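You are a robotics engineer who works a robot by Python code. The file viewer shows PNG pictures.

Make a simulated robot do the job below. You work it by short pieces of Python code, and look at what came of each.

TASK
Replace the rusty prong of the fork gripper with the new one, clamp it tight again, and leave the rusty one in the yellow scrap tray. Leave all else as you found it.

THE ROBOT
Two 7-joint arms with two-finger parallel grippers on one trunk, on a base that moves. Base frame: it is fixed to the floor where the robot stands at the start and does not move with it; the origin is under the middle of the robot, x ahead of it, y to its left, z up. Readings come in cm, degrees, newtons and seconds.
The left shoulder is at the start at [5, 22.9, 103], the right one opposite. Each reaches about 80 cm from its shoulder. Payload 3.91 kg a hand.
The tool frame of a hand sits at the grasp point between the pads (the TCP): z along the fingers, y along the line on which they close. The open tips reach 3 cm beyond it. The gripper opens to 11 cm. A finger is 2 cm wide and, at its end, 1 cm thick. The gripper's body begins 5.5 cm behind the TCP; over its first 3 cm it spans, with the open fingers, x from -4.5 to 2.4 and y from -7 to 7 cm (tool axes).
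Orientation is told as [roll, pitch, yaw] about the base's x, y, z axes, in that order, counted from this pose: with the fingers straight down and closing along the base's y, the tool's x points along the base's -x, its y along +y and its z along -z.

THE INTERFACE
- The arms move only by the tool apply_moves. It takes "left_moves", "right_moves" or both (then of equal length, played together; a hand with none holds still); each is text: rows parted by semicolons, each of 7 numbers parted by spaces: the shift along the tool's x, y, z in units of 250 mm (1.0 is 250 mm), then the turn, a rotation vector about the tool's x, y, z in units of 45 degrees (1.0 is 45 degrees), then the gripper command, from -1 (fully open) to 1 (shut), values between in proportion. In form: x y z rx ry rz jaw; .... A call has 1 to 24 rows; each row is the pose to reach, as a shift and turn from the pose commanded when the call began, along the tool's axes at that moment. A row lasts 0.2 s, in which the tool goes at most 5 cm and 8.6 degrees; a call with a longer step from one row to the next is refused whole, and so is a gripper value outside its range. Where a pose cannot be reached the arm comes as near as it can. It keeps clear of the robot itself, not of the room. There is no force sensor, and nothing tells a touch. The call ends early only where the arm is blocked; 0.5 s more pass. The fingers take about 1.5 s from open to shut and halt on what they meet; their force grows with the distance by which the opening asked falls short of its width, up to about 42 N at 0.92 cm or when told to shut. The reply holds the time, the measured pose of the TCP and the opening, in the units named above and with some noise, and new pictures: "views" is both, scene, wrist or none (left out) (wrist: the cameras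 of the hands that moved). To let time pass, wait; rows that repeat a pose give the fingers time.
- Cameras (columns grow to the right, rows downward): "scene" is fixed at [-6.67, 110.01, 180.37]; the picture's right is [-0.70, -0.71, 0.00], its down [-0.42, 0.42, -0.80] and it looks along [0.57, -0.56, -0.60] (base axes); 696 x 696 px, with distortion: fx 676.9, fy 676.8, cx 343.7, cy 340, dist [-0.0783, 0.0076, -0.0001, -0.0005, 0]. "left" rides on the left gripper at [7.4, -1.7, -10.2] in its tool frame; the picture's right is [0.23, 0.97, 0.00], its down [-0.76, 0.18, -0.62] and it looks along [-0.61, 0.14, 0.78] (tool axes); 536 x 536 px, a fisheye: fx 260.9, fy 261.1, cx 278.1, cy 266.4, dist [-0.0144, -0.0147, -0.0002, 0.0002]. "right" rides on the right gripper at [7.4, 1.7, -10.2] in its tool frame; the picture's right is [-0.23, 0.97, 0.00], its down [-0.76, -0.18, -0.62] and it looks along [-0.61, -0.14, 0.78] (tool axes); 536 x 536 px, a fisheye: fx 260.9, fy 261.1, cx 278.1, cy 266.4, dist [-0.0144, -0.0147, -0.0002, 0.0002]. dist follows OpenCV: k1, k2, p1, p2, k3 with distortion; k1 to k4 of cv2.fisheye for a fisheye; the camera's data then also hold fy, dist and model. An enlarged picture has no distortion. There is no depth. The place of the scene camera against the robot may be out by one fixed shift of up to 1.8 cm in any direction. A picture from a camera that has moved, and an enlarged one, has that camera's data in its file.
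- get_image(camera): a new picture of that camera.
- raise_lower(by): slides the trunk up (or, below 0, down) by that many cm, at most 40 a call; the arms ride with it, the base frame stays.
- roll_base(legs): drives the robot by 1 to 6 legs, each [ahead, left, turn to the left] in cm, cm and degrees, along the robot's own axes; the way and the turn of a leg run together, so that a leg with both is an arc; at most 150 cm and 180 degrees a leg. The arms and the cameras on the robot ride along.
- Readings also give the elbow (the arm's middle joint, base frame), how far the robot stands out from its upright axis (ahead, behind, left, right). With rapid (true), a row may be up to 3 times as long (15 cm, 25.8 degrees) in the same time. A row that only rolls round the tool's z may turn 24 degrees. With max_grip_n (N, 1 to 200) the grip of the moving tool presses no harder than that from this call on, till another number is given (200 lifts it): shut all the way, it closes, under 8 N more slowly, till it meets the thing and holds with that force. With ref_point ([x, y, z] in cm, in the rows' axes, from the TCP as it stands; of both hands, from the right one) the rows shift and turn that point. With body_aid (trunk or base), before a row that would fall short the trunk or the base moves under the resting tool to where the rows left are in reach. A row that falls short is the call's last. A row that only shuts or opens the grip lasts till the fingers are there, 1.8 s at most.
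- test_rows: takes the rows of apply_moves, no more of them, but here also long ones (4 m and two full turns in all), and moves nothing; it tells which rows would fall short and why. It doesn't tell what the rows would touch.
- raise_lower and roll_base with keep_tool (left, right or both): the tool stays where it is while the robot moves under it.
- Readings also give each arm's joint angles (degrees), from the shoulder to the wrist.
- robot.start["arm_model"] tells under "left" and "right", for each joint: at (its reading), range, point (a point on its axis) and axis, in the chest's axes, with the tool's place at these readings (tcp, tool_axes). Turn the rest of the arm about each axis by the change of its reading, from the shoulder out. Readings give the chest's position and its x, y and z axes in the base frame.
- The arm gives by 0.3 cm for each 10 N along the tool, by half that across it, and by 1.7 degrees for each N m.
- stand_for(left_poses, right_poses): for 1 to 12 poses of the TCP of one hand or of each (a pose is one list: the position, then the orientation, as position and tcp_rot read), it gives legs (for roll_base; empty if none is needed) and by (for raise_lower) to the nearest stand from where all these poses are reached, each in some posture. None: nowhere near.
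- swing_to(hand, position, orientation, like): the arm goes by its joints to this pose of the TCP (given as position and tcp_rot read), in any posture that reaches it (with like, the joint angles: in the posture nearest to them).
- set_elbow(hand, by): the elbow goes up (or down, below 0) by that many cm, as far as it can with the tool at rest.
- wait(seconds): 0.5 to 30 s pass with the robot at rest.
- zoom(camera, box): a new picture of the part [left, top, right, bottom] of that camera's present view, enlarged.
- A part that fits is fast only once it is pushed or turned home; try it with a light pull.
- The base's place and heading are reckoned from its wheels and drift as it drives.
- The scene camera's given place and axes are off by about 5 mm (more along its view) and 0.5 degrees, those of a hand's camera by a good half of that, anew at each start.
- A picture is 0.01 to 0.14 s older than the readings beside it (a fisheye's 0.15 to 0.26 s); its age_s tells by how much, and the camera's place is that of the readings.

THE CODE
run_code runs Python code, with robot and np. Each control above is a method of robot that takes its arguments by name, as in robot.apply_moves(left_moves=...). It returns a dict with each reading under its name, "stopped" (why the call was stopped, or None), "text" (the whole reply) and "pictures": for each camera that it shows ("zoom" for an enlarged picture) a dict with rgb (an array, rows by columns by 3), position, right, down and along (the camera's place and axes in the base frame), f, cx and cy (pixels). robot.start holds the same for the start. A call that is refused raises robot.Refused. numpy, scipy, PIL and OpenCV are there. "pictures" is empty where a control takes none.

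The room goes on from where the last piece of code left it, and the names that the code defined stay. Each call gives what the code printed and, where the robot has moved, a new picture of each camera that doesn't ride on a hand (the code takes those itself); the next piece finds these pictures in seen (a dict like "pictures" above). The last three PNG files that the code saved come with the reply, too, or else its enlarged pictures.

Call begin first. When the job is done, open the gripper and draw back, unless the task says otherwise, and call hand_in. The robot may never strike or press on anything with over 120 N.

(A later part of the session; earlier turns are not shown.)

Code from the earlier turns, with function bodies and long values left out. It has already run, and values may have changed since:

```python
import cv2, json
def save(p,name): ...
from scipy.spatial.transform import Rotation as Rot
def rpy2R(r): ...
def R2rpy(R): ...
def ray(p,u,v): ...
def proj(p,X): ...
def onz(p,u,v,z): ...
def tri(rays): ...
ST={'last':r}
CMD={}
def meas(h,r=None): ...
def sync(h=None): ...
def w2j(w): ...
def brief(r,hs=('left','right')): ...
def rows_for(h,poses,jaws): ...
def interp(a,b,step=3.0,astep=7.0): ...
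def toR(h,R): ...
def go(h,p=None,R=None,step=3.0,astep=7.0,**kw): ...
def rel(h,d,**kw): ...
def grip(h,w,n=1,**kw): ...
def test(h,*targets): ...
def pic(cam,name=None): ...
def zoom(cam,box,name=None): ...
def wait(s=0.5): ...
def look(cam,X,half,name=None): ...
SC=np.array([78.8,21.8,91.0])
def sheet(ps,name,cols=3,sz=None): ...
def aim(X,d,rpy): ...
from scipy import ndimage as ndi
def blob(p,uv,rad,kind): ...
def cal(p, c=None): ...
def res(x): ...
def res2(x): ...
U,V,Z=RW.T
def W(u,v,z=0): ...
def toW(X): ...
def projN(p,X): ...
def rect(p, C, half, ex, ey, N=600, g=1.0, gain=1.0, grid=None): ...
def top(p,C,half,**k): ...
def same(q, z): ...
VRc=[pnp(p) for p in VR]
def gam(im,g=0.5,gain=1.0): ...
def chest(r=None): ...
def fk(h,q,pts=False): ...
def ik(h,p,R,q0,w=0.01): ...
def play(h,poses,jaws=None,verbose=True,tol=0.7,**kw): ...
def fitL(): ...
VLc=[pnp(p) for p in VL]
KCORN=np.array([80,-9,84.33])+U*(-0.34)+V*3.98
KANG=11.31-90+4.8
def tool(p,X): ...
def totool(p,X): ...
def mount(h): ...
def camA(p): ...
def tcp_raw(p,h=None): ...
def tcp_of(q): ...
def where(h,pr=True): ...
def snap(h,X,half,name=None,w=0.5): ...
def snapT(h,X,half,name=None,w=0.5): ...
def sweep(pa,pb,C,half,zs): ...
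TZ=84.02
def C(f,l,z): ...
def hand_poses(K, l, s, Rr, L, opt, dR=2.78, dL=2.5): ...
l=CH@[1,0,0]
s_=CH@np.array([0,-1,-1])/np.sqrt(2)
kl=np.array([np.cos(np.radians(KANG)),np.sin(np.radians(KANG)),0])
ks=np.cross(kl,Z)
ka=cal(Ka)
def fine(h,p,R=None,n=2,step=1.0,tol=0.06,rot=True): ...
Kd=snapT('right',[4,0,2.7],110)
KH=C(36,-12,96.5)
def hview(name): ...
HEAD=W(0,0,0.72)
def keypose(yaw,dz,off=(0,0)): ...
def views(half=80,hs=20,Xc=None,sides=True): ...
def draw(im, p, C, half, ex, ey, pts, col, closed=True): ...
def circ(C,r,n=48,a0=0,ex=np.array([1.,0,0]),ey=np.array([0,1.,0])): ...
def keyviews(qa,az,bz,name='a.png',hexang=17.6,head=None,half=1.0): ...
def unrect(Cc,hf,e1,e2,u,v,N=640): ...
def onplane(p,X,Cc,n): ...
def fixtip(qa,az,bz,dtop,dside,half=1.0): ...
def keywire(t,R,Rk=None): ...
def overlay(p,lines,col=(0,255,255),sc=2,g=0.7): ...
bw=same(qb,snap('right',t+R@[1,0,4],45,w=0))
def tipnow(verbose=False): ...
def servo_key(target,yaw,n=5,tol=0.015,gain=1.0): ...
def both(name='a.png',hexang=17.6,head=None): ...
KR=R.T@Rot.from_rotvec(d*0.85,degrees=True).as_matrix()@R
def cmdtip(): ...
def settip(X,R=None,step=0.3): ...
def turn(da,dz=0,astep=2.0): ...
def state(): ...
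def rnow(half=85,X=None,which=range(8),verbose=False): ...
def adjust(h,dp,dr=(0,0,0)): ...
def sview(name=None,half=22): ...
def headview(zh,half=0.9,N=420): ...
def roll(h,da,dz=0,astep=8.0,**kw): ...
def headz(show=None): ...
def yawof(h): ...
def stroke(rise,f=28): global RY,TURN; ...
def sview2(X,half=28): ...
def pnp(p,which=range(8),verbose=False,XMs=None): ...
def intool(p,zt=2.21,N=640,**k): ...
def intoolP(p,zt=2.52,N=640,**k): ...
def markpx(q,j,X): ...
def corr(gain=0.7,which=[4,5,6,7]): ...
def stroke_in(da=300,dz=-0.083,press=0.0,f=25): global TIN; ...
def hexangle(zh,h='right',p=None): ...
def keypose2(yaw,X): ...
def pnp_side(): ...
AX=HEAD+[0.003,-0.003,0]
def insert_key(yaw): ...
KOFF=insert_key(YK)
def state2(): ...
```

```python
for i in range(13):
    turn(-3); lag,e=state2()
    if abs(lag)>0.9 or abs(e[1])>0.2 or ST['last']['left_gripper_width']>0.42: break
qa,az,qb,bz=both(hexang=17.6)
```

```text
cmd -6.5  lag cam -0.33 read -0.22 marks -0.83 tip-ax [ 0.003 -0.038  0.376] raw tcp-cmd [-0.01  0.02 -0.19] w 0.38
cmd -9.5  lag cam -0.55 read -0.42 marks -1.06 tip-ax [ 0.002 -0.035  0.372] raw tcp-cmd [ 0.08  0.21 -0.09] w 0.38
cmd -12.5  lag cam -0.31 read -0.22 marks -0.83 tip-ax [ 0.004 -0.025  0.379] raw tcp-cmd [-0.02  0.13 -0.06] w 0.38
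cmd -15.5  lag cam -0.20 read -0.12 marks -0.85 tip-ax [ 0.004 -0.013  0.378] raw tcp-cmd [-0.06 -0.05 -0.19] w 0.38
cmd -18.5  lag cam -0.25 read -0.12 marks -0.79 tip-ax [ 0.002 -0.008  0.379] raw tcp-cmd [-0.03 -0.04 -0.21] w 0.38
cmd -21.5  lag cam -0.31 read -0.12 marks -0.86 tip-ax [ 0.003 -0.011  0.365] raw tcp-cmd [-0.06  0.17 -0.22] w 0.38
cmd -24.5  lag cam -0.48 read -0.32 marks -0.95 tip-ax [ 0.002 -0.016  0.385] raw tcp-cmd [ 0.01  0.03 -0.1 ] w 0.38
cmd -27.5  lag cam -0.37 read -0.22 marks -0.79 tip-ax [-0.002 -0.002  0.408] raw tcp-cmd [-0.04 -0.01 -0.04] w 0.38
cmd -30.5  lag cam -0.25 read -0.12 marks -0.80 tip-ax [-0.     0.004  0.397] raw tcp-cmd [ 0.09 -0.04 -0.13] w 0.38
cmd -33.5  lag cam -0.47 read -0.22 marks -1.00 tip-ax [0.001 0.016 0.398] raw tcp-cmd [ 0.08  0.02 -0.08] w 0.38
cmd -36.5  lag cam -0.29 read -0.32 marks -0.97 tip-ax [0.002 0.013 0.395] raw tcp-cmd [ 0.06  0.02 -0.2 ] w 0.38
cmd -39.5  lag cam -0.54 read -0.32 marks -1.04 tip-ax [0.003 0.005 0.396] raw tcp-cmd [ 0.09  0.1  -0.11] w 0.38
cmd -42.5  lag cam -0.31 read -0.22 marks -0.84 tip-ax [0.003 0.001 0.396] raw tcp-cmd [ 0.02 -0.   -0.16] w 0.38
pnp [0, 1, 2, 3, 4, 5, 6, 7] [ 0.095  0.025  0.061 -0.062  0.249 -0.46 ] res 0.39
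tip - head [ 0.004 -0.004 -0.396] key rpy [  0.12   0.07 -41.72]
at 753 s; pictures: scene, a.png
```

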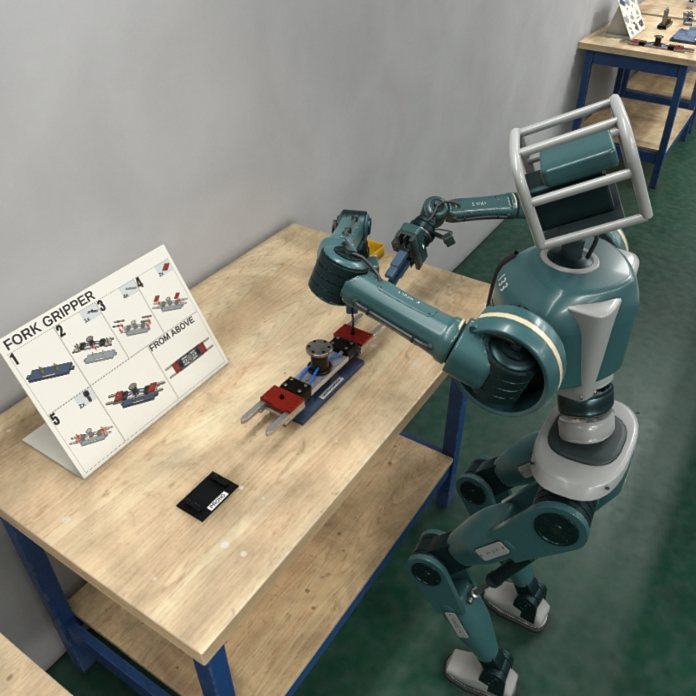

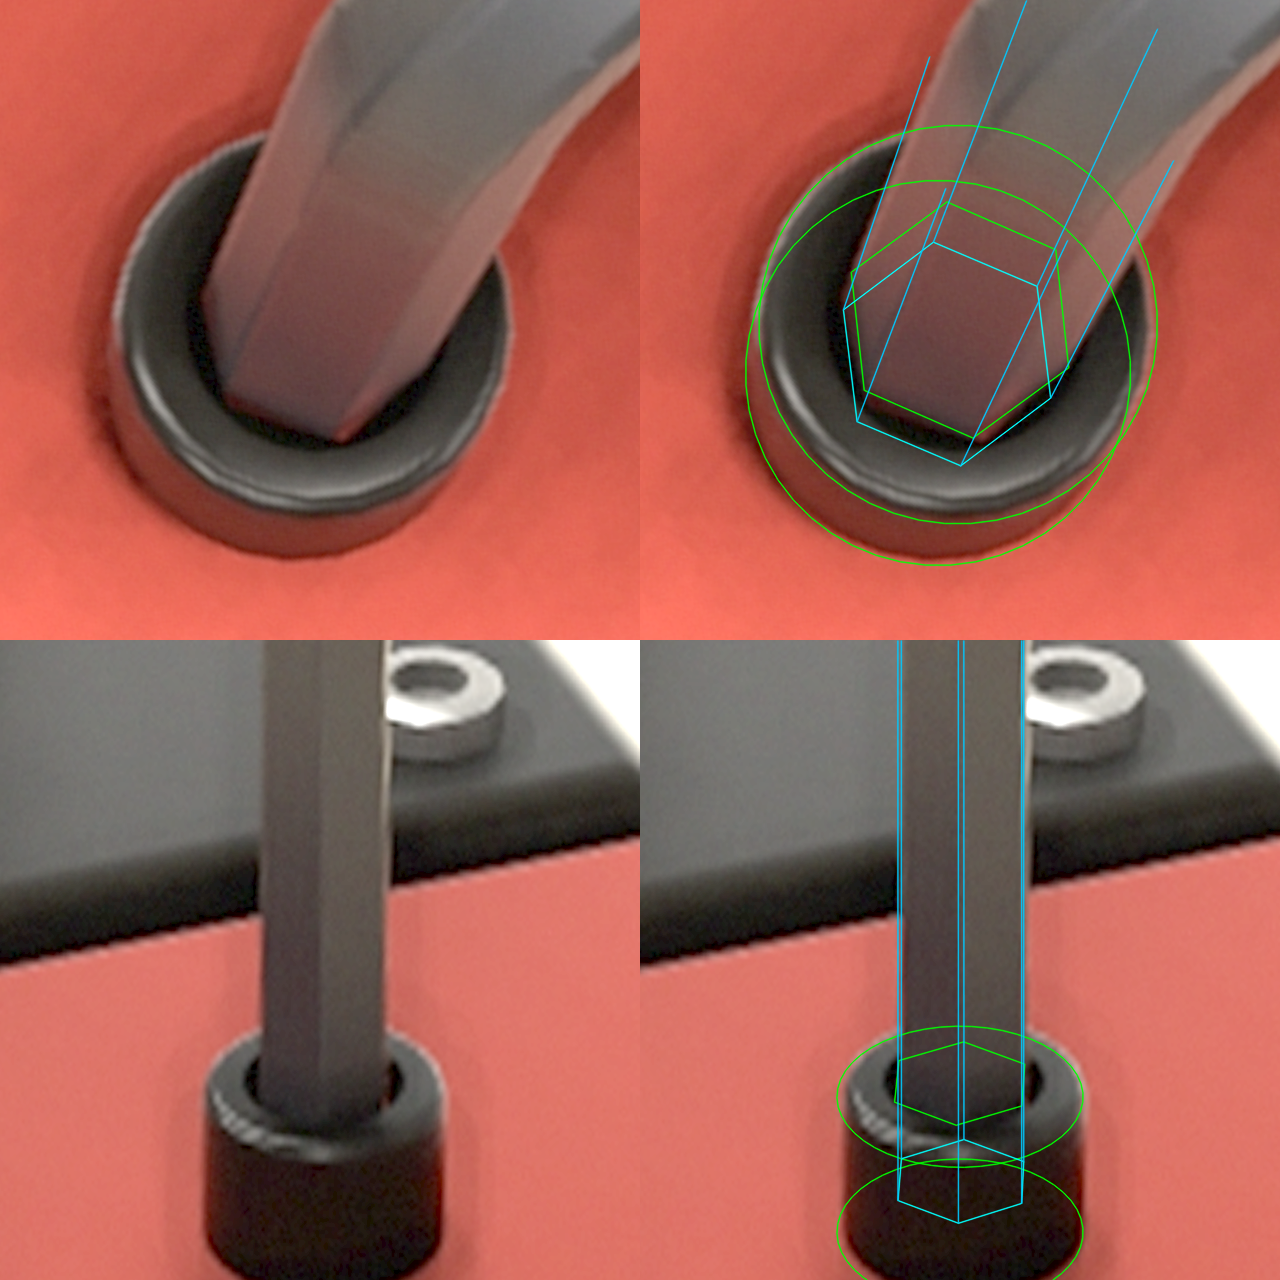

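```python
rel('right',-V*3.5+[0,0,0.3],step=1,verbose=False); wait(); state2()
for i in range(14):
    turn(-3); lag,e=state2()
    if abs(lag)>0.9 or abs(e[1])>0.2 or ST['last']['left_gripper_width']>0.42: break
qa,az,qb,bz=both(hexang=17.6)
```

```text
cmd -42.5  lag cam -0.07 read 0.08 marks -0.67 tip-ax [ 0.    -0.021  0.394] raw tcp-cmd [ 0.07  0.05 -0.15] w 0.38
cmd -45.5  lag cam -0.47 read -0.42 marks -1.02 tip-ax [0.002 0.003 0.4  ] raw tcp-cmd [-0.03  0.01 -0.06] w 0.38
cmd -48.5  lag cam -0.36 read -0.22 marks -0.98 tip-ax [0.003 0.013 0.397] raw tcp-cmd [ 0.13  0.1  -0.11] w 0.38
cmd -51.5  lag cam -0.53 read -0.32 marks -1.04 tip-ax [0.004 0.02  0.392] raw tcp-cmd [ 0.1   0.09 -0.17] w 0.38
cmd -54.5  lag cam -0.60 read -0.32 marks -1.13 tip-ax [0.002 0.014 0.392] raw tcp-cmd [ 0.04  0.17 -0.18] w 0.38
cmd -57.5  lag cam -0.58 read -0.42 marks -1.17 tip-ax [ 0.001 -0.002  0.39 ] raw tcp-cmd [-0.05  0.01 -0.18] w 0.38
cmd -60.5  lag cam -0.40 read -0.12 marks -1.09 tip-ax [0.003 0.003 0.388] raw tcp-cmd [ 0.01  0.14 -0.1 ] w 0.38
cmd -63.5  lag cam -0.47 read -0.42 marks -1.10 tip-ax [0.005 0.012 0.388] raw tcp-cmd [ 0.08  0.12 -0.12] w 0.38
cmd -66.5  lag cam -0.57 read -0.42 marks -1.10 tip-ax [ 0.002 -0.006  0.392] raw tcp-cmd [ 0.    0.05 -0.21] w 0.38
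cmd -69.5  lag cam -0.78 read -0.72 marks -1.39 tip-ax [0.006 0.008 0.401] raw tcp-cmd [ 0.09  0.   -0.14] w 0.38
cmd -72.5  lag cam -0.56 read -0.42 marks -1.08 tip-ax [0.001 0.001 0.403] raw tcp-cmd [ 0.02  0.04 -0.08] w 0.38
cmd -75.5  lag cam -0.43 read -0.42 marks -1.06 tip-ax [-0.002  0.001  0.409] raw tcp-cmd [-0.02  0.03 -0.11] w 0.38
cmd -78.5  lag cam -0.86 read -0.62 marks -1.38 tip-ax [ 0.001 -0.     0.4  ] raw tcp-cmd [ 0.06  0.06 -0.17] w 0.38
cmd -81.5  lag cam -0.59 read -0.42 marks -1.12 tip-ax [0.001 0.008 0.41 ] raw tcp-cmd [-0.11  0.03 -0.22] w 0.38
cmd -84.5  lag cam -0.44 read -0.32 marks -1.01 tip-ax [-0.001 -0.003  0.407] raw tcp-cmd [ 0.06 -0.   -0.14] w 0.38
pnp [0, 1, 2, 3, 4, 5, 6, 7] [ 0.028  0.009  0.033 -0.031  0.474 -0.32 ] res 0.49
tip - head [ 0.    -0.008 -0.405] key rpy [  0.18   0.11 -83.52]
at 771 s; pictures: scene, a.png
```

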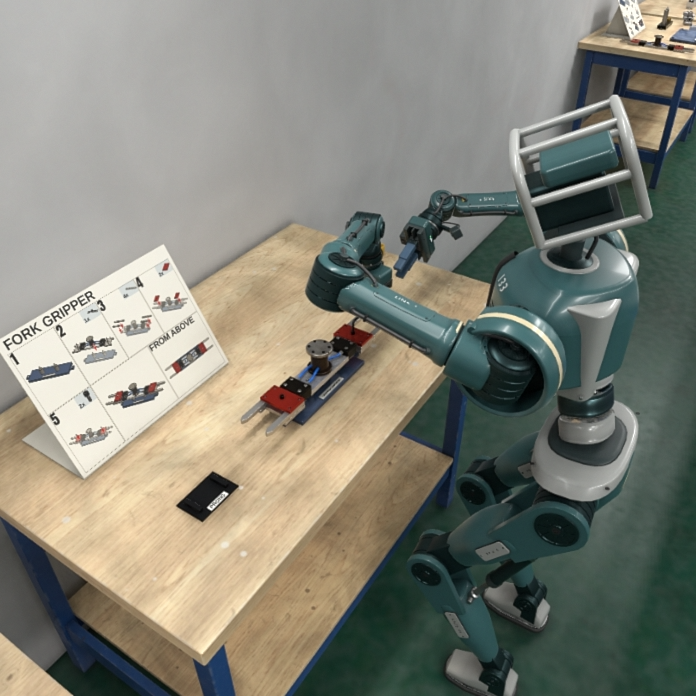

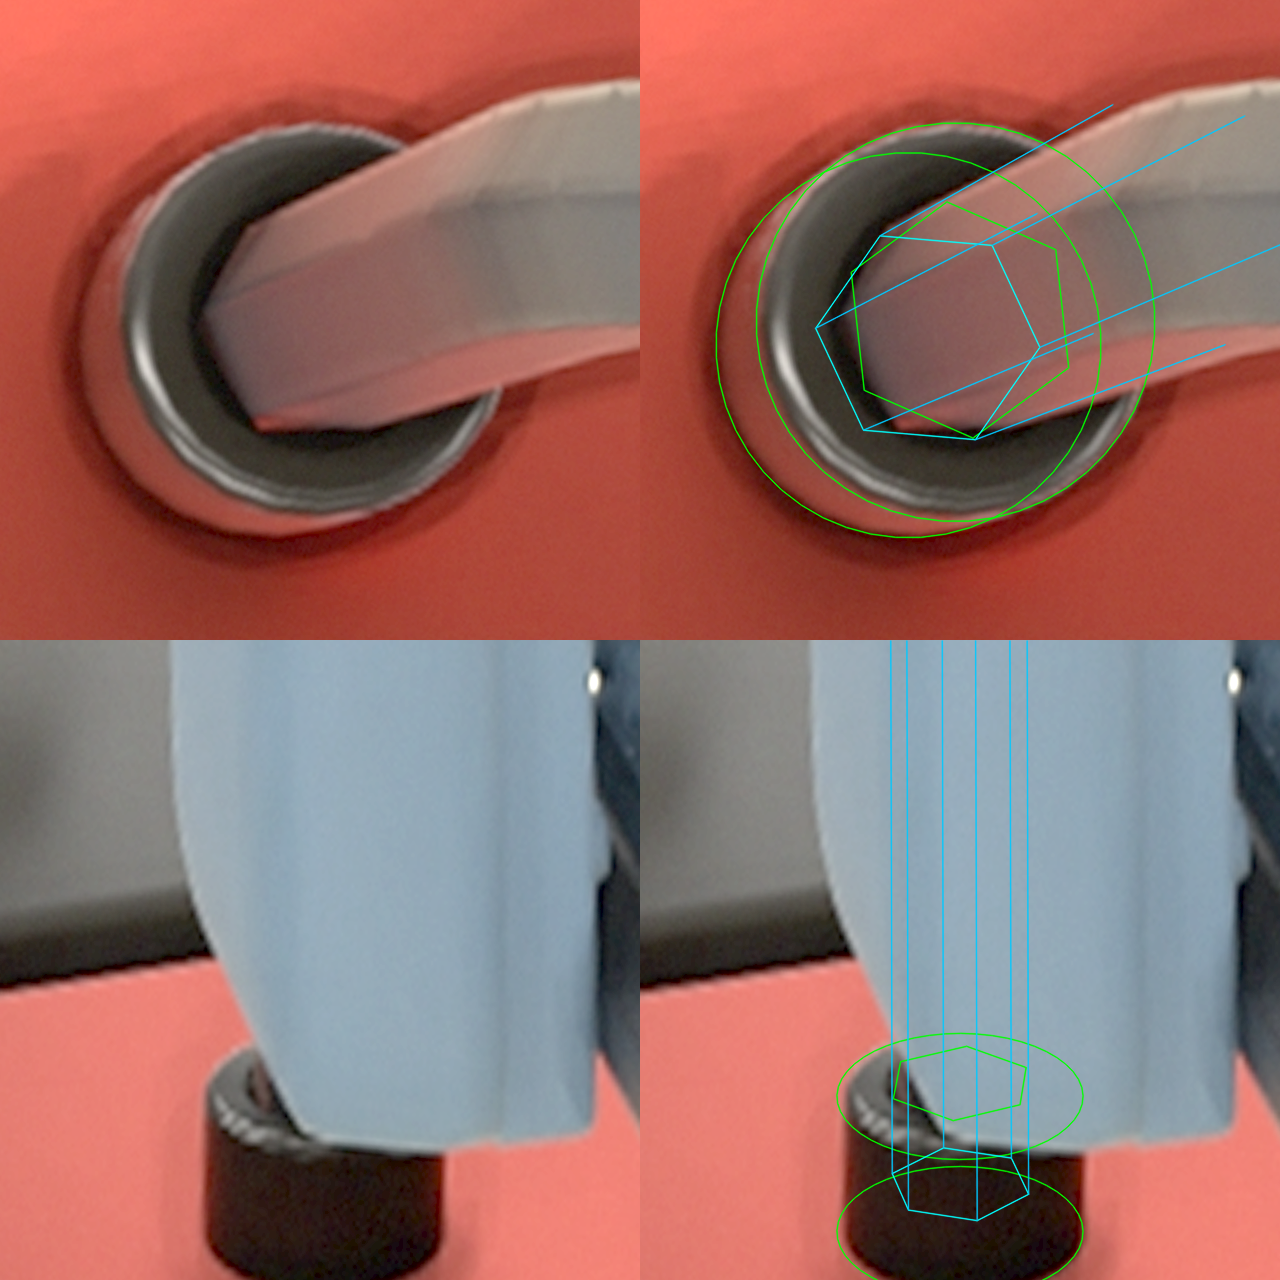

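```python
turn(2.5); state2()
for dz in (0.3,0.25,0.3):
    settip(cmdtip()+[0,0,dz],step=0.1); state2()
settip(cmdtip()+[0,0,3],step=0.6)
p,R=keypose2(-20,AX+[0,0,7]+V*4); go('left',p,R,step=2)
pv,Rv=aim(HEAD+[0,0,1]-U*1.5,17.5,[65,0,10]); go('right',pv,Rv,step=2); wait()
qb=pnp_side(); bz1=same(qb,snap('right',HEAD+[0,0,0.3],16,w=0))
a=snap('left',W(0,1.2),80,w=0); qa=pnp(a,verbose=True); az1=same(qa,snap('left',HEAD,20,w=0))
ang,im=hexangle(90.95,p=az1); print('hex',ang)
sheet([gam(bz1['rgb'],0.6,1.5),cv2.resize(im,(536,536))],'a.png',2)
import os; fs=sorted(os.listdir('.')); print(len(fs),fs[:12])
```

```text
cmd -82.0  lag cam 0.08 read 0.18 marks -0.46 tip-ax [-0.002 -0.078  0.407] raw tcp-cmd [ 0.04 -0.1  -0.06] w 0.38
cmd -82.0  lag cam -0.16 read -0.02 marks -0.65 tip-ax [-0.004 -0.078  0.326] raw tcp-cmd [-0.01 -0.06  0.08] w 0.38
cmd -82.0  lag cam -0.27 read -0.02 marks -0.68 tip-ax [-0.028 -0.081  0.024] raw tcp-cmd [ 0.   -0.01 -0.02] w 0.38
cmd -82.0  lag cam -0.17 read -0.02 marks -0.69 tip-ax [-0.049 -0.094 -0.296] raw tcp-cmd [-0.04 -0.1   0.  ] w 0.38
left [82.26, 24.07, 103.9] [0.3, -0.7, -19.9] w 0.38 q [ 115   14 -107   79  115  -84   28] err [-0.21  0.1  -0.09] [-0.1  0.1  0.1]
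right [80.66, 5.74, 99.43] [64.8, -0.3, 10.2] w 1.78 q [  70   64  -74  107  -42   51 -158] err [0.19 0.02 0.06] [-0.1 -0.3  0.2]
pnp [0, 1, 2, 3, 4, 5, 6] [ 0.023  0.077  0.055 -0.079  0.182 -0.475] res 0.25
hex 44.0
10 ['.link', '.mark', '.new', '.shown', 'a.png', 'b.png', 'c.png', 'now.json', 'pics', 'printed.txt']
at 781 s; pictures: scene, a.png
```

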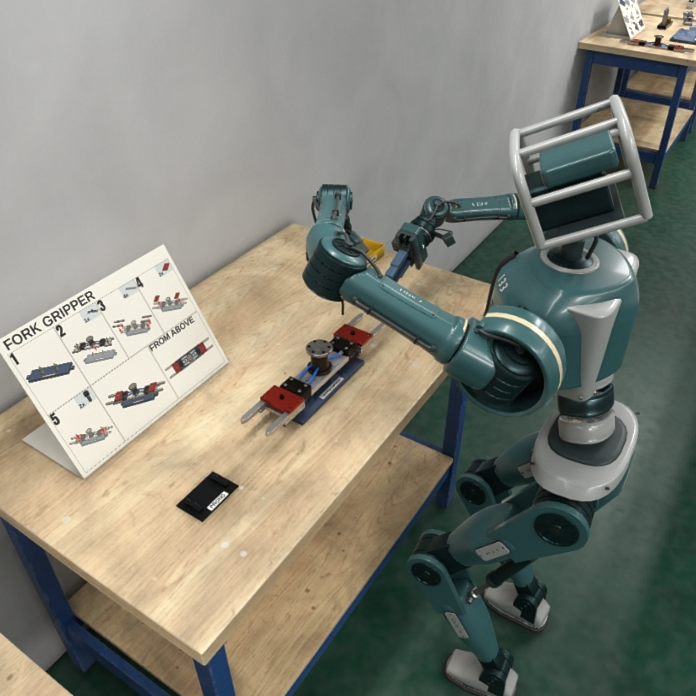

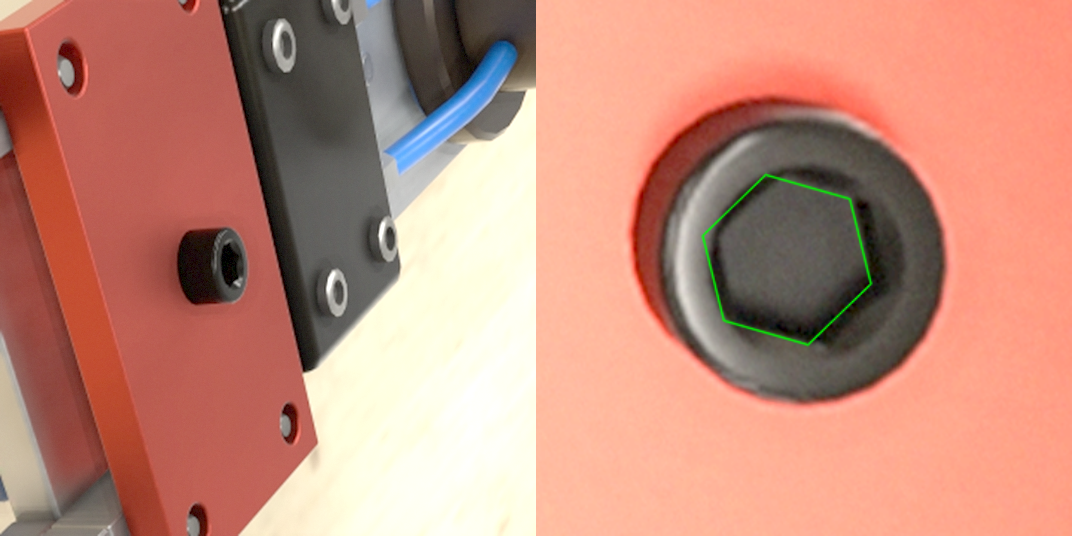

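```python
def headlen(p,ax=None):
    ax=AX if ax is None else ax
    d=ax-p['position']; el=np.degrees(np.arctan2(-d[2],np.hypot(d[0],d[1]))); d[2]=0; d/=np.linalg.norm(d); ex=np.cross(d,Z)
    im=p['rgb'][...,0].astype(float)**2.2; out=[]
    for rad,z0,sg in ((0.47,90.97,1),(-0.49,90.37,-1)):
        zs=z0+sg*np.arange(-0.25,0.25,0.002); vals=[]
        for o in np.linspace(-0.12,0.12,9):
            P=ax*[1,1,0]+d*np.sign(rad)*np.sqrt(rad**2-o**2)+ex*o+zs[:,None]*Z; uv=projN(p,P); vals.append(ndi.map_coordinates(im,[uv[:,1],uv[:,0]],order=3))
        v=np.mean(vals,0); lo=np.median(v[:50]); hi=np.median(v[-50:]); f=np.clip((v-lo)/(hi-lo),-0.2,1.2)
        k=np.where(f<0.5)[0].max(); out.append(zs[k])
    return round(el,1),round(out[0],3),round(out[1],3),round(out[0]-out[1],3)
print('start side',headlen(bw))
c=proj(pic('right'),HEAD)
t_,R_=tcp_of(VLc[0])
for hf in (45,16):
    print('now side',hf,[headlen(same(qb,snap('right',HEAD+[0.5,-1,1.5] if hf>20 else HEAD,hf,w=0))) for i in range(2)])
p,R=keypose2(12,AX+[-8,22,12]); go('left',p,R,step=3)
go('right',[80,10,104],[20,0,0],astep=8)
for i,(d,o) in ((8,(11,[0,-28,0])),(10,(10,[0,-25,-60]))):
    p,R=aim(SC+[0,-1,0],d,o); go('right',p,R,astep=8,verbose=False); wait()
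    q=pnp(snap('right',SC+[0,1.5,0],75,w=0)); print(i,'start',headlen(VRc[i]),'now',headlen(q),'zoomed',headlen(same(q,snap('right',HEAD,16,w=0))))
sheet([VRc[10],q],'a.png',2)
```

```text
start side (np.float64(28.8), np.float64(91.218), np.float64(90.31), np.float64(0.908))
now side 45 [(np.float64(29.2), np.float64(90.968), np.float64(90.364), np.float64(0.604)), (np.float64(29.2), np.float64(90.968), np.float64(90.364), np.float64(0.604))]
now side 16 [(np.float64(29.2), np.float64(90.97), np.float64(90.37), np.float64(0.6)), (np.float64(29.2), np.float64(90.97), np.float64(90.368), np.float64(0.602))]
left [75.45, 44.4, 108.62] [0.5, -0.7, 12.1] w 0.38 q [ 127   45 -115   94  114  -92   42] err [-0.02 -0.04 -0.37] [0.  0.  0.1]
right [80.21, 10.08, 104.34] [19.7, -0.2, 0.0] w 1.78 q [ 102   42  -88  107  -75   78 -103] err [0.21 0.08 0.34] [-0.3 -0.2 -0. ]
8 start (np.float64(41.9), np.float64(90.964), np.float64(90.368), np.float64(0.596)) now (np.float64(42.4), np.float64(90.95), np.float64(90.362), np.float64(0.588)) zoomed (np.float64(42.4), np.float64(90.966), np.float64(90.372), np.float64(0.594))
10 start (np.float64(46.7), np.float64(90.96), np.float64(90.344), np.float64(0.616)) now (np.float64(45.8), np.float64(90.946), np.float64(90.338), np.float64(0.608)) zoomed (np.float64(45.8), np.float64(90.96), np.float64(90.322), np.float64(0.638))
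at 789 s; pictures: scene, a.png
```

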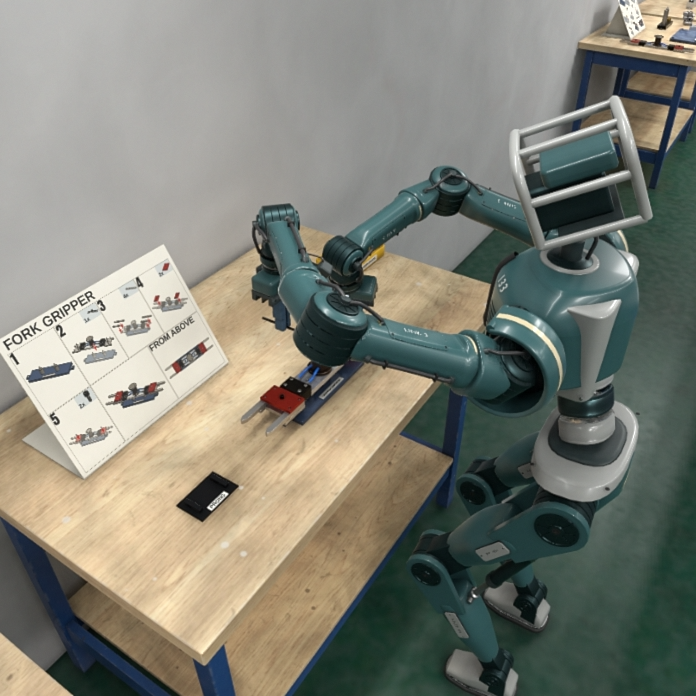

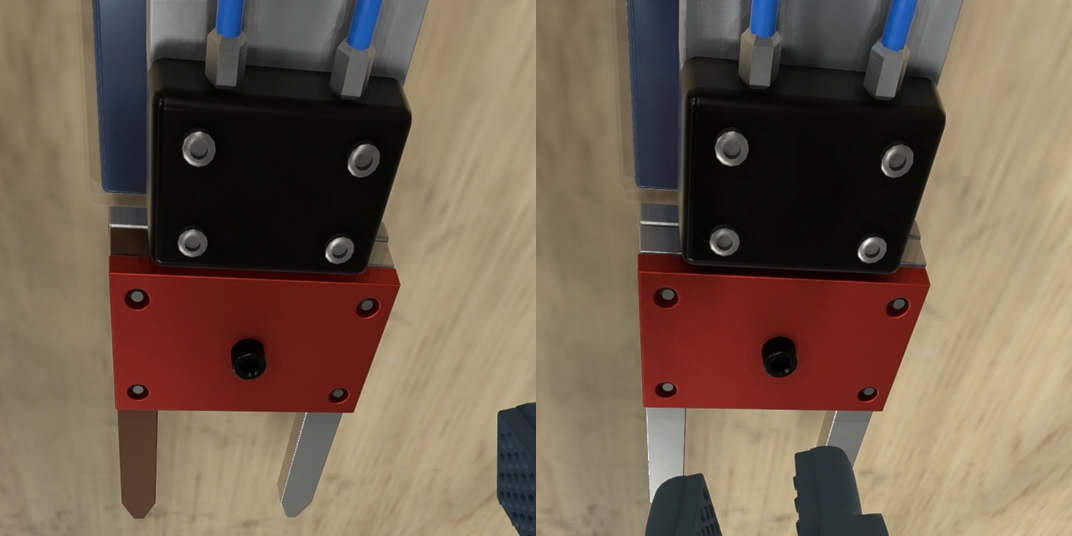

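```python
def fl(x): return tuple(float(v) for v in x)
p,R=aim(SC+[0,-1,0],11,[25,0,-30]); go('right',p,R,astep=8,verbose=False); wait()
q=pnp(snap('right',SC+[0,1.5,0],75,w=0)); print(7,'start',fl(headlen(VRc[7])),'now',fl(headlen(q)))
go('right',list(AX[:2])+[99],[0,0,-80],astep=8,verbose=False)
go('right',list(AX[:2])+[93.9],step=1,verbose=False); wait(); print('headz',[headz()[0] for i in range(2)])
rel('right',[0,0,8],step=1.5,verbose=False)
go('right',[80,-2,104],[0,0,-40],astep=8)
S2=W(0,25.63,0.72); ims=[]
for i,(d,o) in ((6,(11,[0,-35,12])),(7,(11,[-25,-10,30]))):
    p,R=aim(SC+[0,-0.5,0],d,o); go('left',p+[0,0,4],R,astep=8,verbose=False); go('left',p,R,verbose=False); wait()
    q=pnp(snap('left',SC+[0,1.5,0],75,w=0)); z=same(q,snap('left',HEAD,16,w=0)); print(i,'start',fl(headlen(VLc[i])),'now',fl(headlen(q)),'zoomed',fl(headlen(z))); ims.append(z)
    rel('left',[0,0,4],verbose=False)
p,R=aim(SC+[0,-0.5,0]+V*25.63,11,[0,-35,12]); go('left',p+[0,0,5],R,verbose=False); go('left',p,R,verbose=False); wait()
z=cal(snap('left',S2,16,w=0)); print('other',fl(headlen(z,S2))); ims.append(z)
sheet([gam(i['rgb'],0.7) for i in ims],'a.png',3)
```

```text
7 start (61.5, 90.966, 90.362, 0.604) now (61.6, 90.952, 90.356, 0.596)
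headz [90.97, 90.97]
right [80.01, -2.0, 104.29] [0.1, 0.1, -39.9] w 1.78 q [106  52 -91 111 -76  98 -68] err [0.01 0.   0.29] [0.1 0.  0.1]
6 start (34.7, 90.968, 90.368, 0.6) now (34.3, 90.956, 90.36, 0.596) zoomed (34.3, 90.966, 90.37, 0.596)
7 start (53.5, 90.958, 90.356, 0.602) now (53.6, 90.946, 90.354, 0.592) zoomed (53.6, 90.954, 90.354, 0.6)
other (34.4, 90.878, 90.41, 0.468)
at 810 s; pictures: scene, a.png
```

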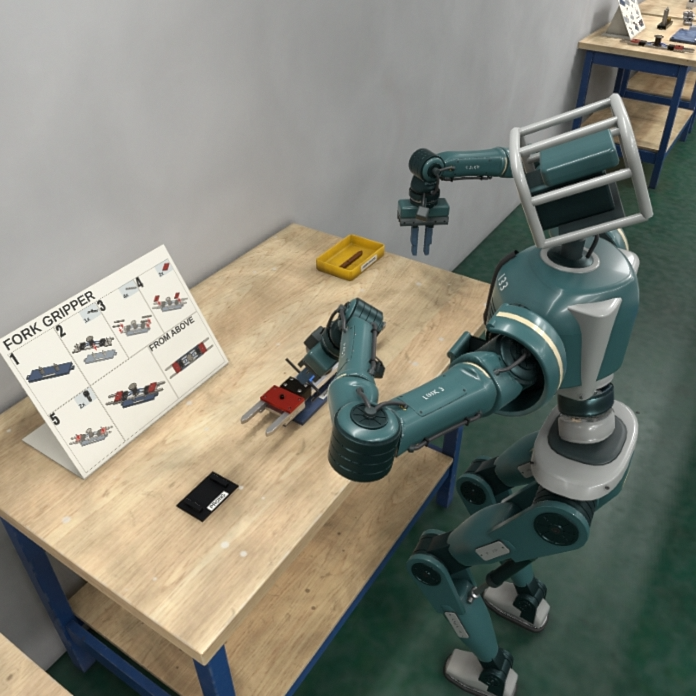

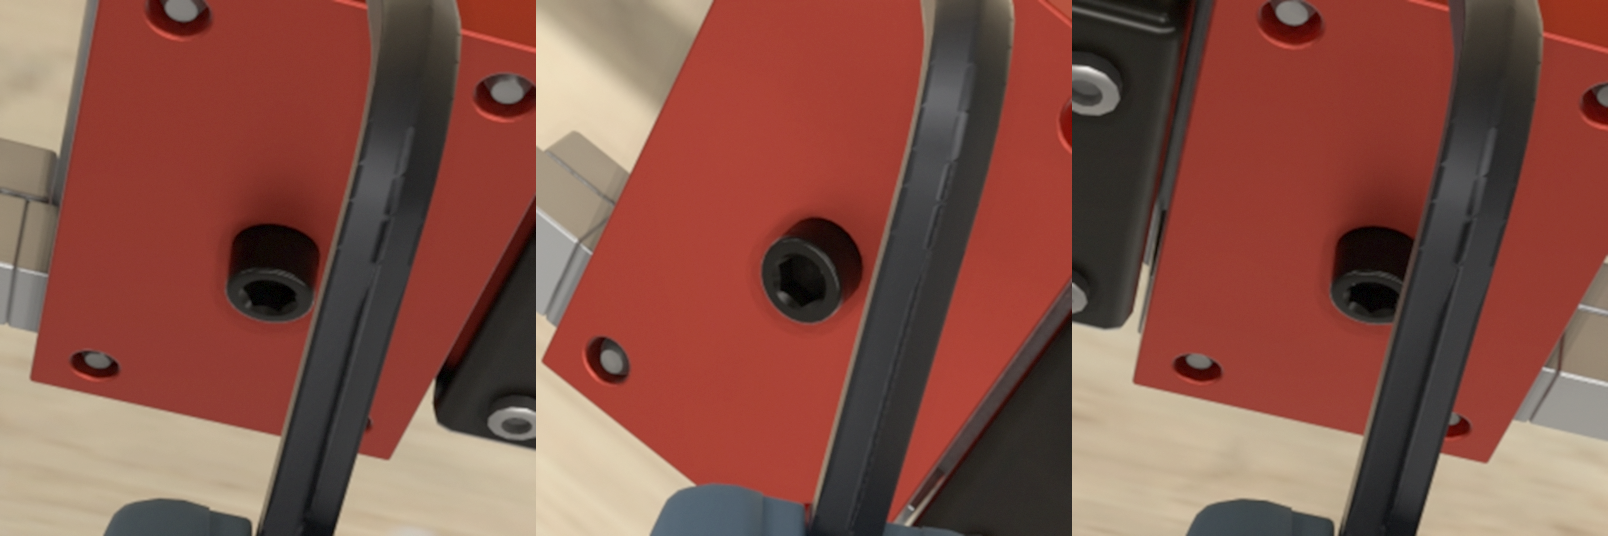

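```python
rel('left',[0,0,7],step=2,verbose=False)
(pL,RL),(pR,RR)=hand_poses(KH,l,s_,7.9,4.43,1,dR=2.68,dL=2.68)
grip('right',2.6,verbose=False)
go('right',pR-RR[:,2]*9,RR,astep=7)
go('left',pL+[0,0,12]+V*8,RL,astep=7)
go('left',pL,RL,step=2)
go('right',pR-RR[:,2]*2.5,RR,step=1.5)
def hview2(name):
    Hr=snap('right',KH+l*5,90); Hl=snap('left',KH+l*5,90,w=0); hr,hl=cal(Hr),cal(Hl)
    tl,Rl=hl['tcp']; tr,Rr_=hr['tcp']
    zk=(tl+Rl@[-3.4,0.03,2.68]-tr)@Rr_; print('key in right frame',zk.round(2),'rel rot',Rot.from_matrix(Rl.T@RL@RR.T@Rr_).as_rotvec(degrees=True).round(2))
    a=rect(hr,tr+Rr_@[3,0,zk[2]],5.5,Rr_[:,0],Rr_[:,1],grid=0.5,g=0.7,N=660)
    b=rect(hl,tl+Rl@[-0.5,0,2.68],5.5,Rl[:,0],Rl[:,1],grid=0.5,g=0.7,N=660)
    sheet([a,b],name,2); return hr,hl
hr,hl=hview2('a.png')
```

```text
right [81.85, -0.21, 104.82] [44.9, -0.2, 12.6] w 2.56 q [  86   66  -76  104  -54   72 -144] err [ 0.01 -0.    0.06] [-0.1 -0.2  0.1]
left [74.72, 16.6, 110.39] [-45.1, 0.2, 12.8] w 0.38 q [111  35 -95 108 124 -49  67] err [ 0.03 -0.2  -0.01] [-0.1  0.2  0.3]
left [76.19, 8.84, 98.14] [-44.9, 0.0, 12.8] w 0.38 q [ 102   20 -107  105  109  -31   75] err [-0.07 -0.12 -0.26] [0.1 0.  0.3]
right [80.82, 4.34, 100.15] [44.8, 0.0, 12.4] w 2.56 q [  81   61  -79  108  -60   63 -141] err [-0.03  0.06 -0.01] [-0.2 -0.  -0.1]
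key in right frame [ 0.14 -0.13  5.38] rel rot [0.35 0.05 0.56]
at 821 s; pictures: scene, a.png
```

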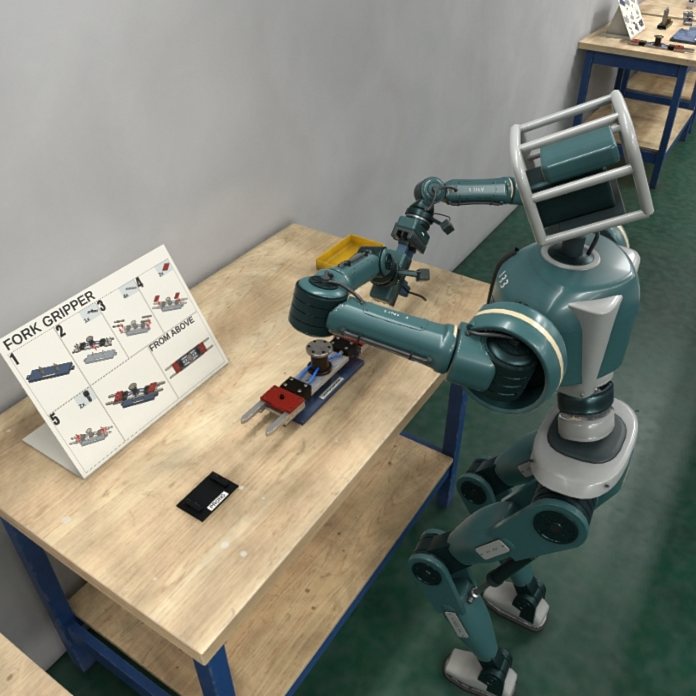

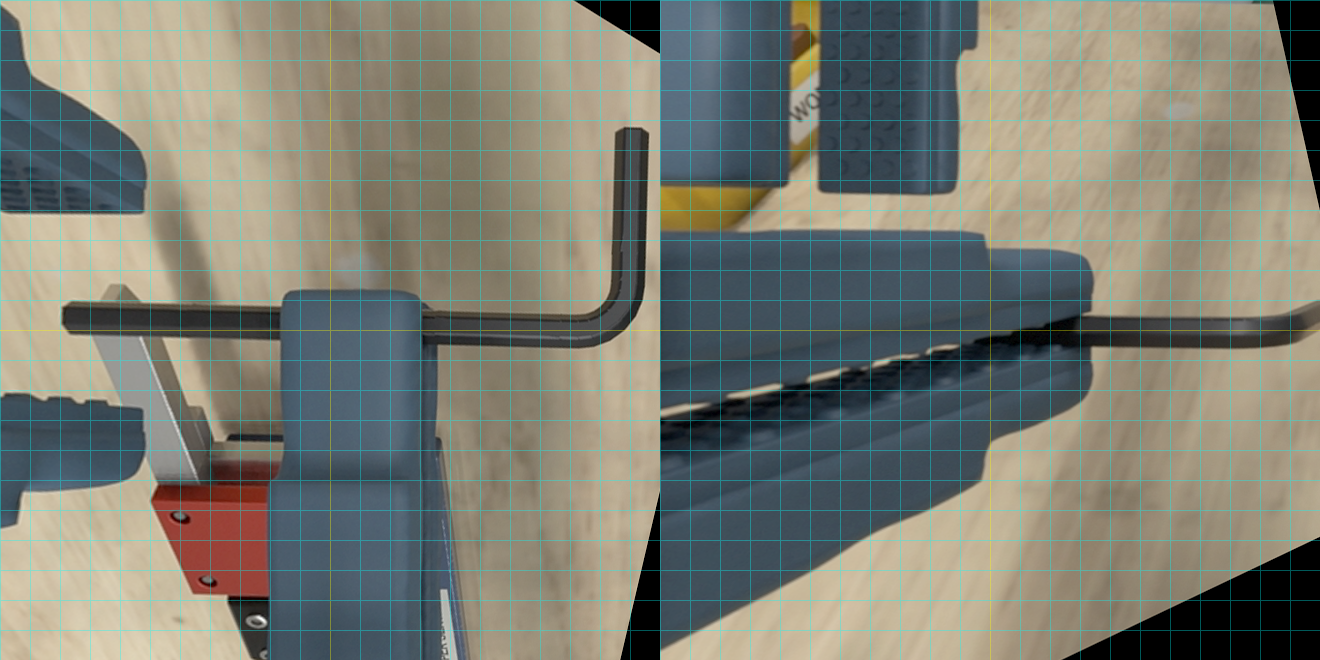

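```python
p0,R0_=CMD['right']
R1=R0_@Rot.from_euler('z',1.5,degrees=True).as_matrix()
go('right',p0+R0_@[0.05,-0.17,2.68],R1,step=0.6)
hr,hl=hview2('a.png')
```

```text
right [80.46, 6.09, 98.11] [44.7, 0.9, 11.2] w 2.56 q [  79   59  -80  108  -63   60 -138] err [ 0.04  0.09 -0.04] [-0.3 -0.2 -0.2]
key in right frame [0.25 0.15 2.74] rel rot [ 0.47 -0.09  1.97]
at 823 s; pictures: scene, a.png
```

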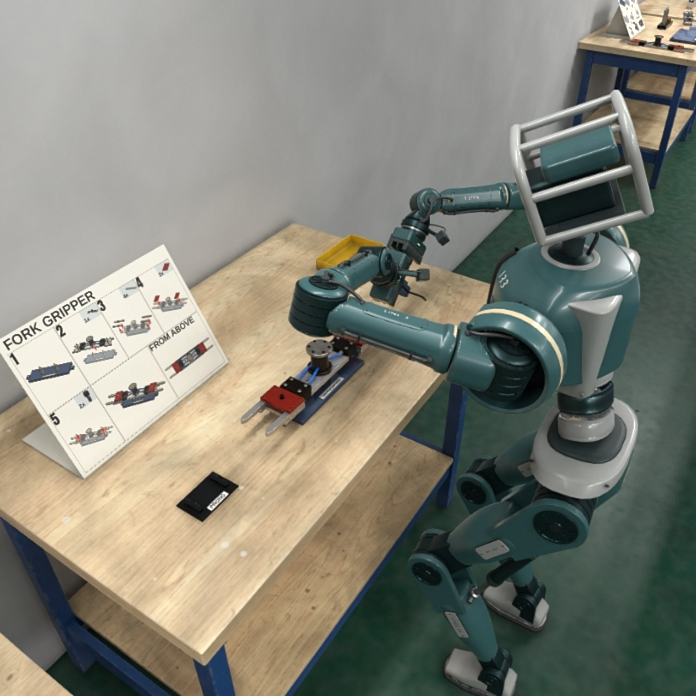

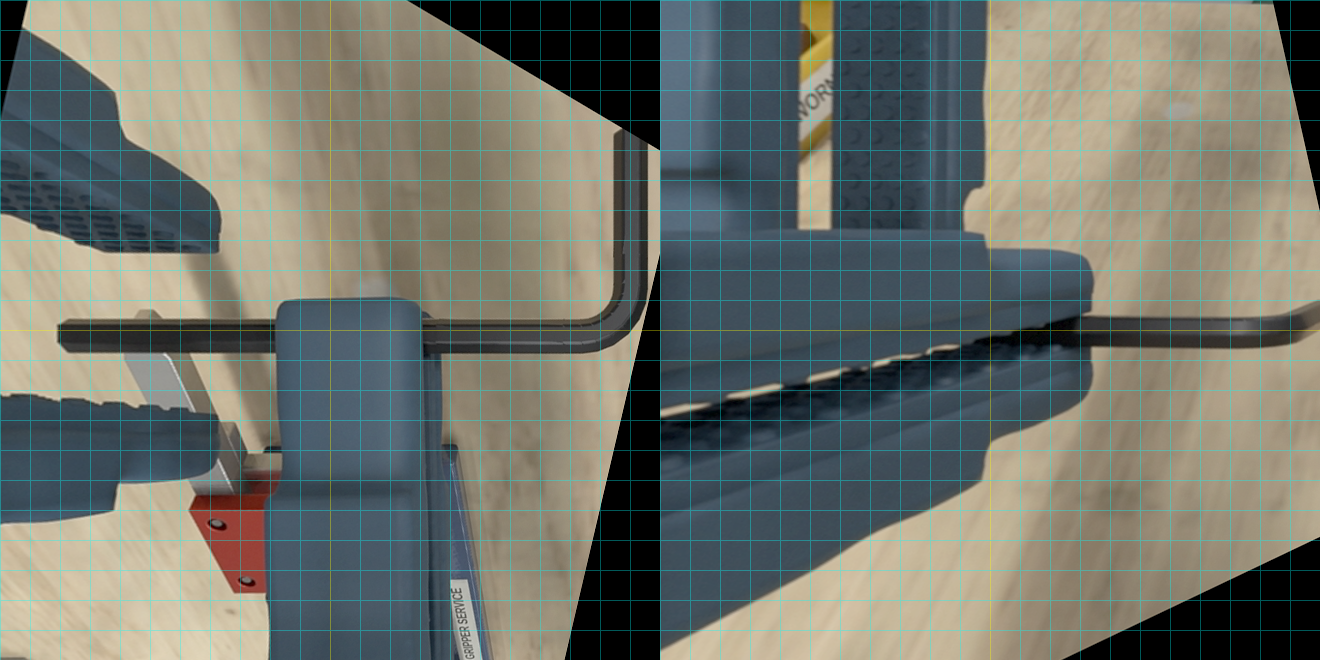

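```python
go('right',CMD['right'][0]+CMD['right'][1]@[0,0.02,-0.1],verbose=False)
grip('right',1.0,verbose=False); grip('right',0,max_grip_n=25); wait()
grip('left',2.6); wait()
hr,hl=hview2('a.png')
go('left',CMD['left'][0]-RL[:,2]*10,step=1.5)
Kr=snapT('right',[4,0,2.7],110); kr=cal(Kr); t,R=kr['tcp']
sheet([Kd,Kr],'b.png',2); print(Kr['w'])
```

```text
right [80.37, 5.99, 98.12] [44.8, 0.8, 11.5] w 0.46 q [  79   59  -80  108  -62   60 -138] err [-0.06  0.04 -0.11] [-0.1 -0.3  0.1]
left [76.23, 8.81, 98.14] [-45.0, 0.1, 12.7] w 2.56 q [ 102   20 -107  105  109  -31   75] err [-0.03 -0.15 -0.26] [-0.   0.1  0.2]
key in right frame [0.09 0.08 2.88] rel rot [ 0.38 -0.11  1.86]
left [74.7, 15.91, 105.46] [-45.0, 0.1, 12.7] w 2.56 q [ 108   34 -101  111  120  -42   67] err [-0.03  0.05 -0.01] [-0.   0.1  0.2]
0.46
at 830 s; pictures: scene, a.png, b.png
```

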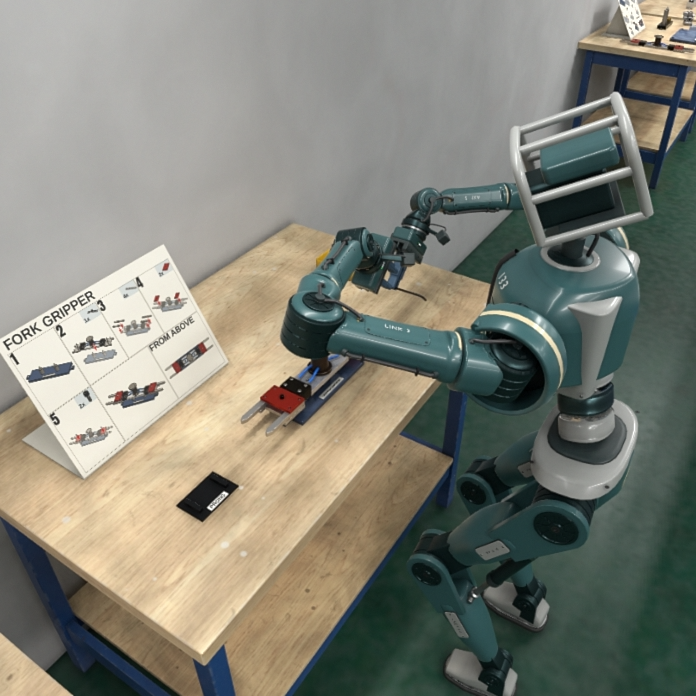

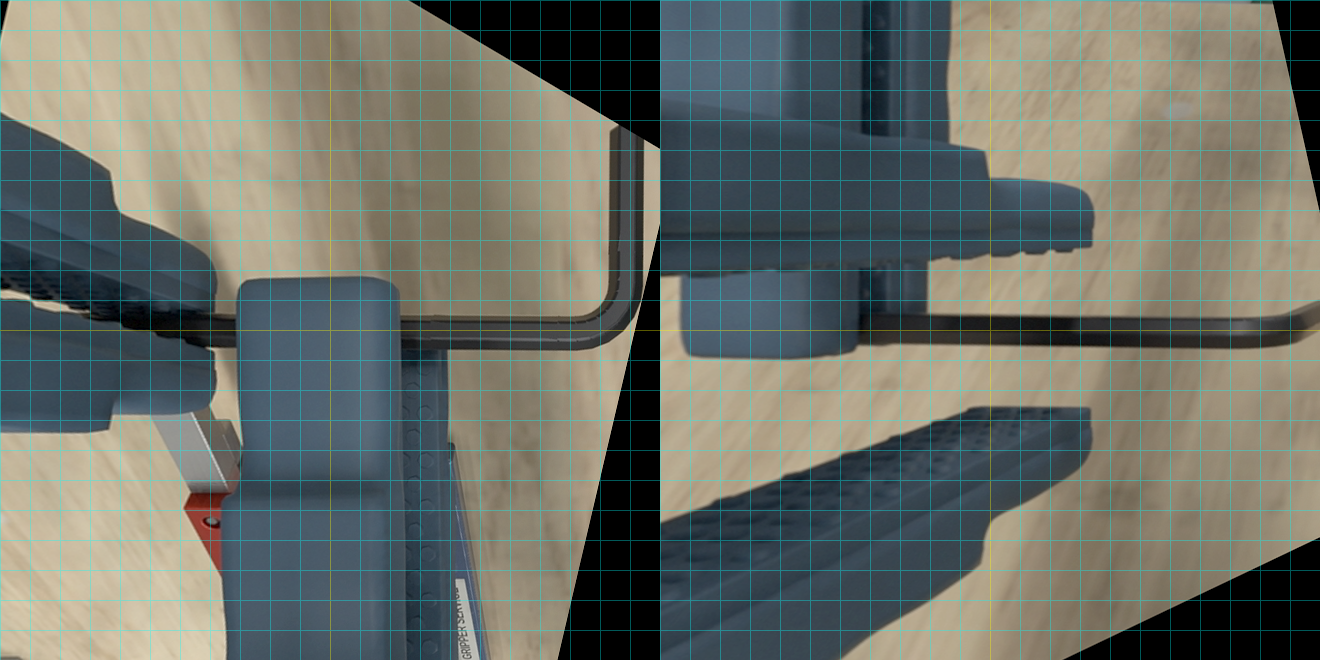

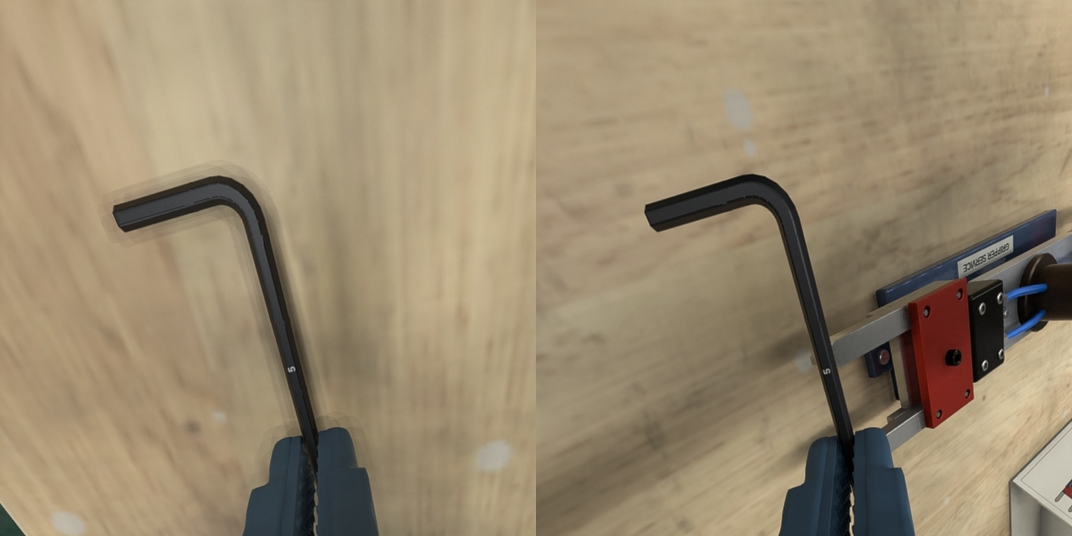

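```python
go('left',[68,40,110],[0,0,12],astep=7)
go('left',[58,58,106],step=3); grip('left',11,verbose=False)
KG=KCORN+kl*7.95
go('right',[KG[0],KG[1],97],[0,0,KANG],step=2,astep=5)
go('right',[KG[0],KG[1],88],step=1.5); wait(); where('right')
for z in (87.4,87.2,87.05,86.92):
    go('right',[KG[0],KG[1],z],step=0.15,verbose=False); wait(); t,R=where('right')
    if t[2]<87.12 or t[2]-z>0.3: break
grip('right',2.4); wait()
rel('right',[0,0,2],step=0.6,verbose=False)
Kf=snap('right',KCORN+kl*4.5,100); kf=cal(Kf)
sheet([rect(ka,[*(KCORN+kl*4.5)[:2],TZ+0.25],6,kl,ks,N=600,grid=0.5,g=0.7),rect(kf,[*(KCORN+kl*4.5)[:2],TZ+0.25],6,kl,ks,N=600,grid=0.5,g=0.7)],'a.png',2)
```

```text
left [67.85, 39.91, 109.94] [0.3, 0.1, 12.1] w 2.56 q [ 130   51 -108  112  117  -94   57] err [-0.15 -0.09 -0.06] [0.3 0.2 0.1]
left [57.75, 58.28, 106.01] [0.2, 0.1, 12.1] w 2.56 q [ 131   88 -109  116  101 -110   29] err [-0.25  0.28  0.01] [0.2 0.1 0.1]
right [81.3, -12.58, 97.13] [0.2, -0.4, -74.0] w 0.46 q [ 92  70 -87 114 -88  94 -50] err [0.21 0.22 0.13] [-0.3 -0.3 -0.1]
right [81.13, -12.93, 88.03] [0.3, -0.4, -73.9] w 0.46 q [ 81  70 -92 113 -97  82 -50] err [ 0.04 -0.13  0.03] [-0.3 -0.4 -0. ]
right cam-tcp [ 81.15 -12.9   88.03] [  0.3  -0.1 -74. ] err [ 0.05 -0.1   0.03] [-0.   -0.35 -0.13]
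right cam-tcp [ 81.25 -12.8   87.64] [  0.3  -0.2 -74. ] err [0.16 0.   0.24] [-0.1  -0.33 -0.13]
right cam-tcp [ 81.13 -12.92  87.46] [  0.4  -0.2 -74.1] err [ 0.04 -0.12  0.26] [-0.1  -0.43 -0.19]
right cam-tcp [ 81.31 -12.75  87.27] [  0.3  -0.2 -74. ] err [0.22 0.05 0.22] [-0.14 -0.31 -0.12]
right cam-tcp [ 81.17 -12.84  87.11] [  0.3  -0.1 -74. ] err [ 0.07 -0.04  0.19] [-0.05 -0.34 -0.12]
right [81.14, -12.81, 87.09] [0.3, -0.3, -73.9] w 2.35 q [ 80  70 -92 112 -98  81 -50] err [ 0.05 -0.01  0.17] [-0.2 -0.4 -0. ]
at 850 s; pictures: scene, a.png
```

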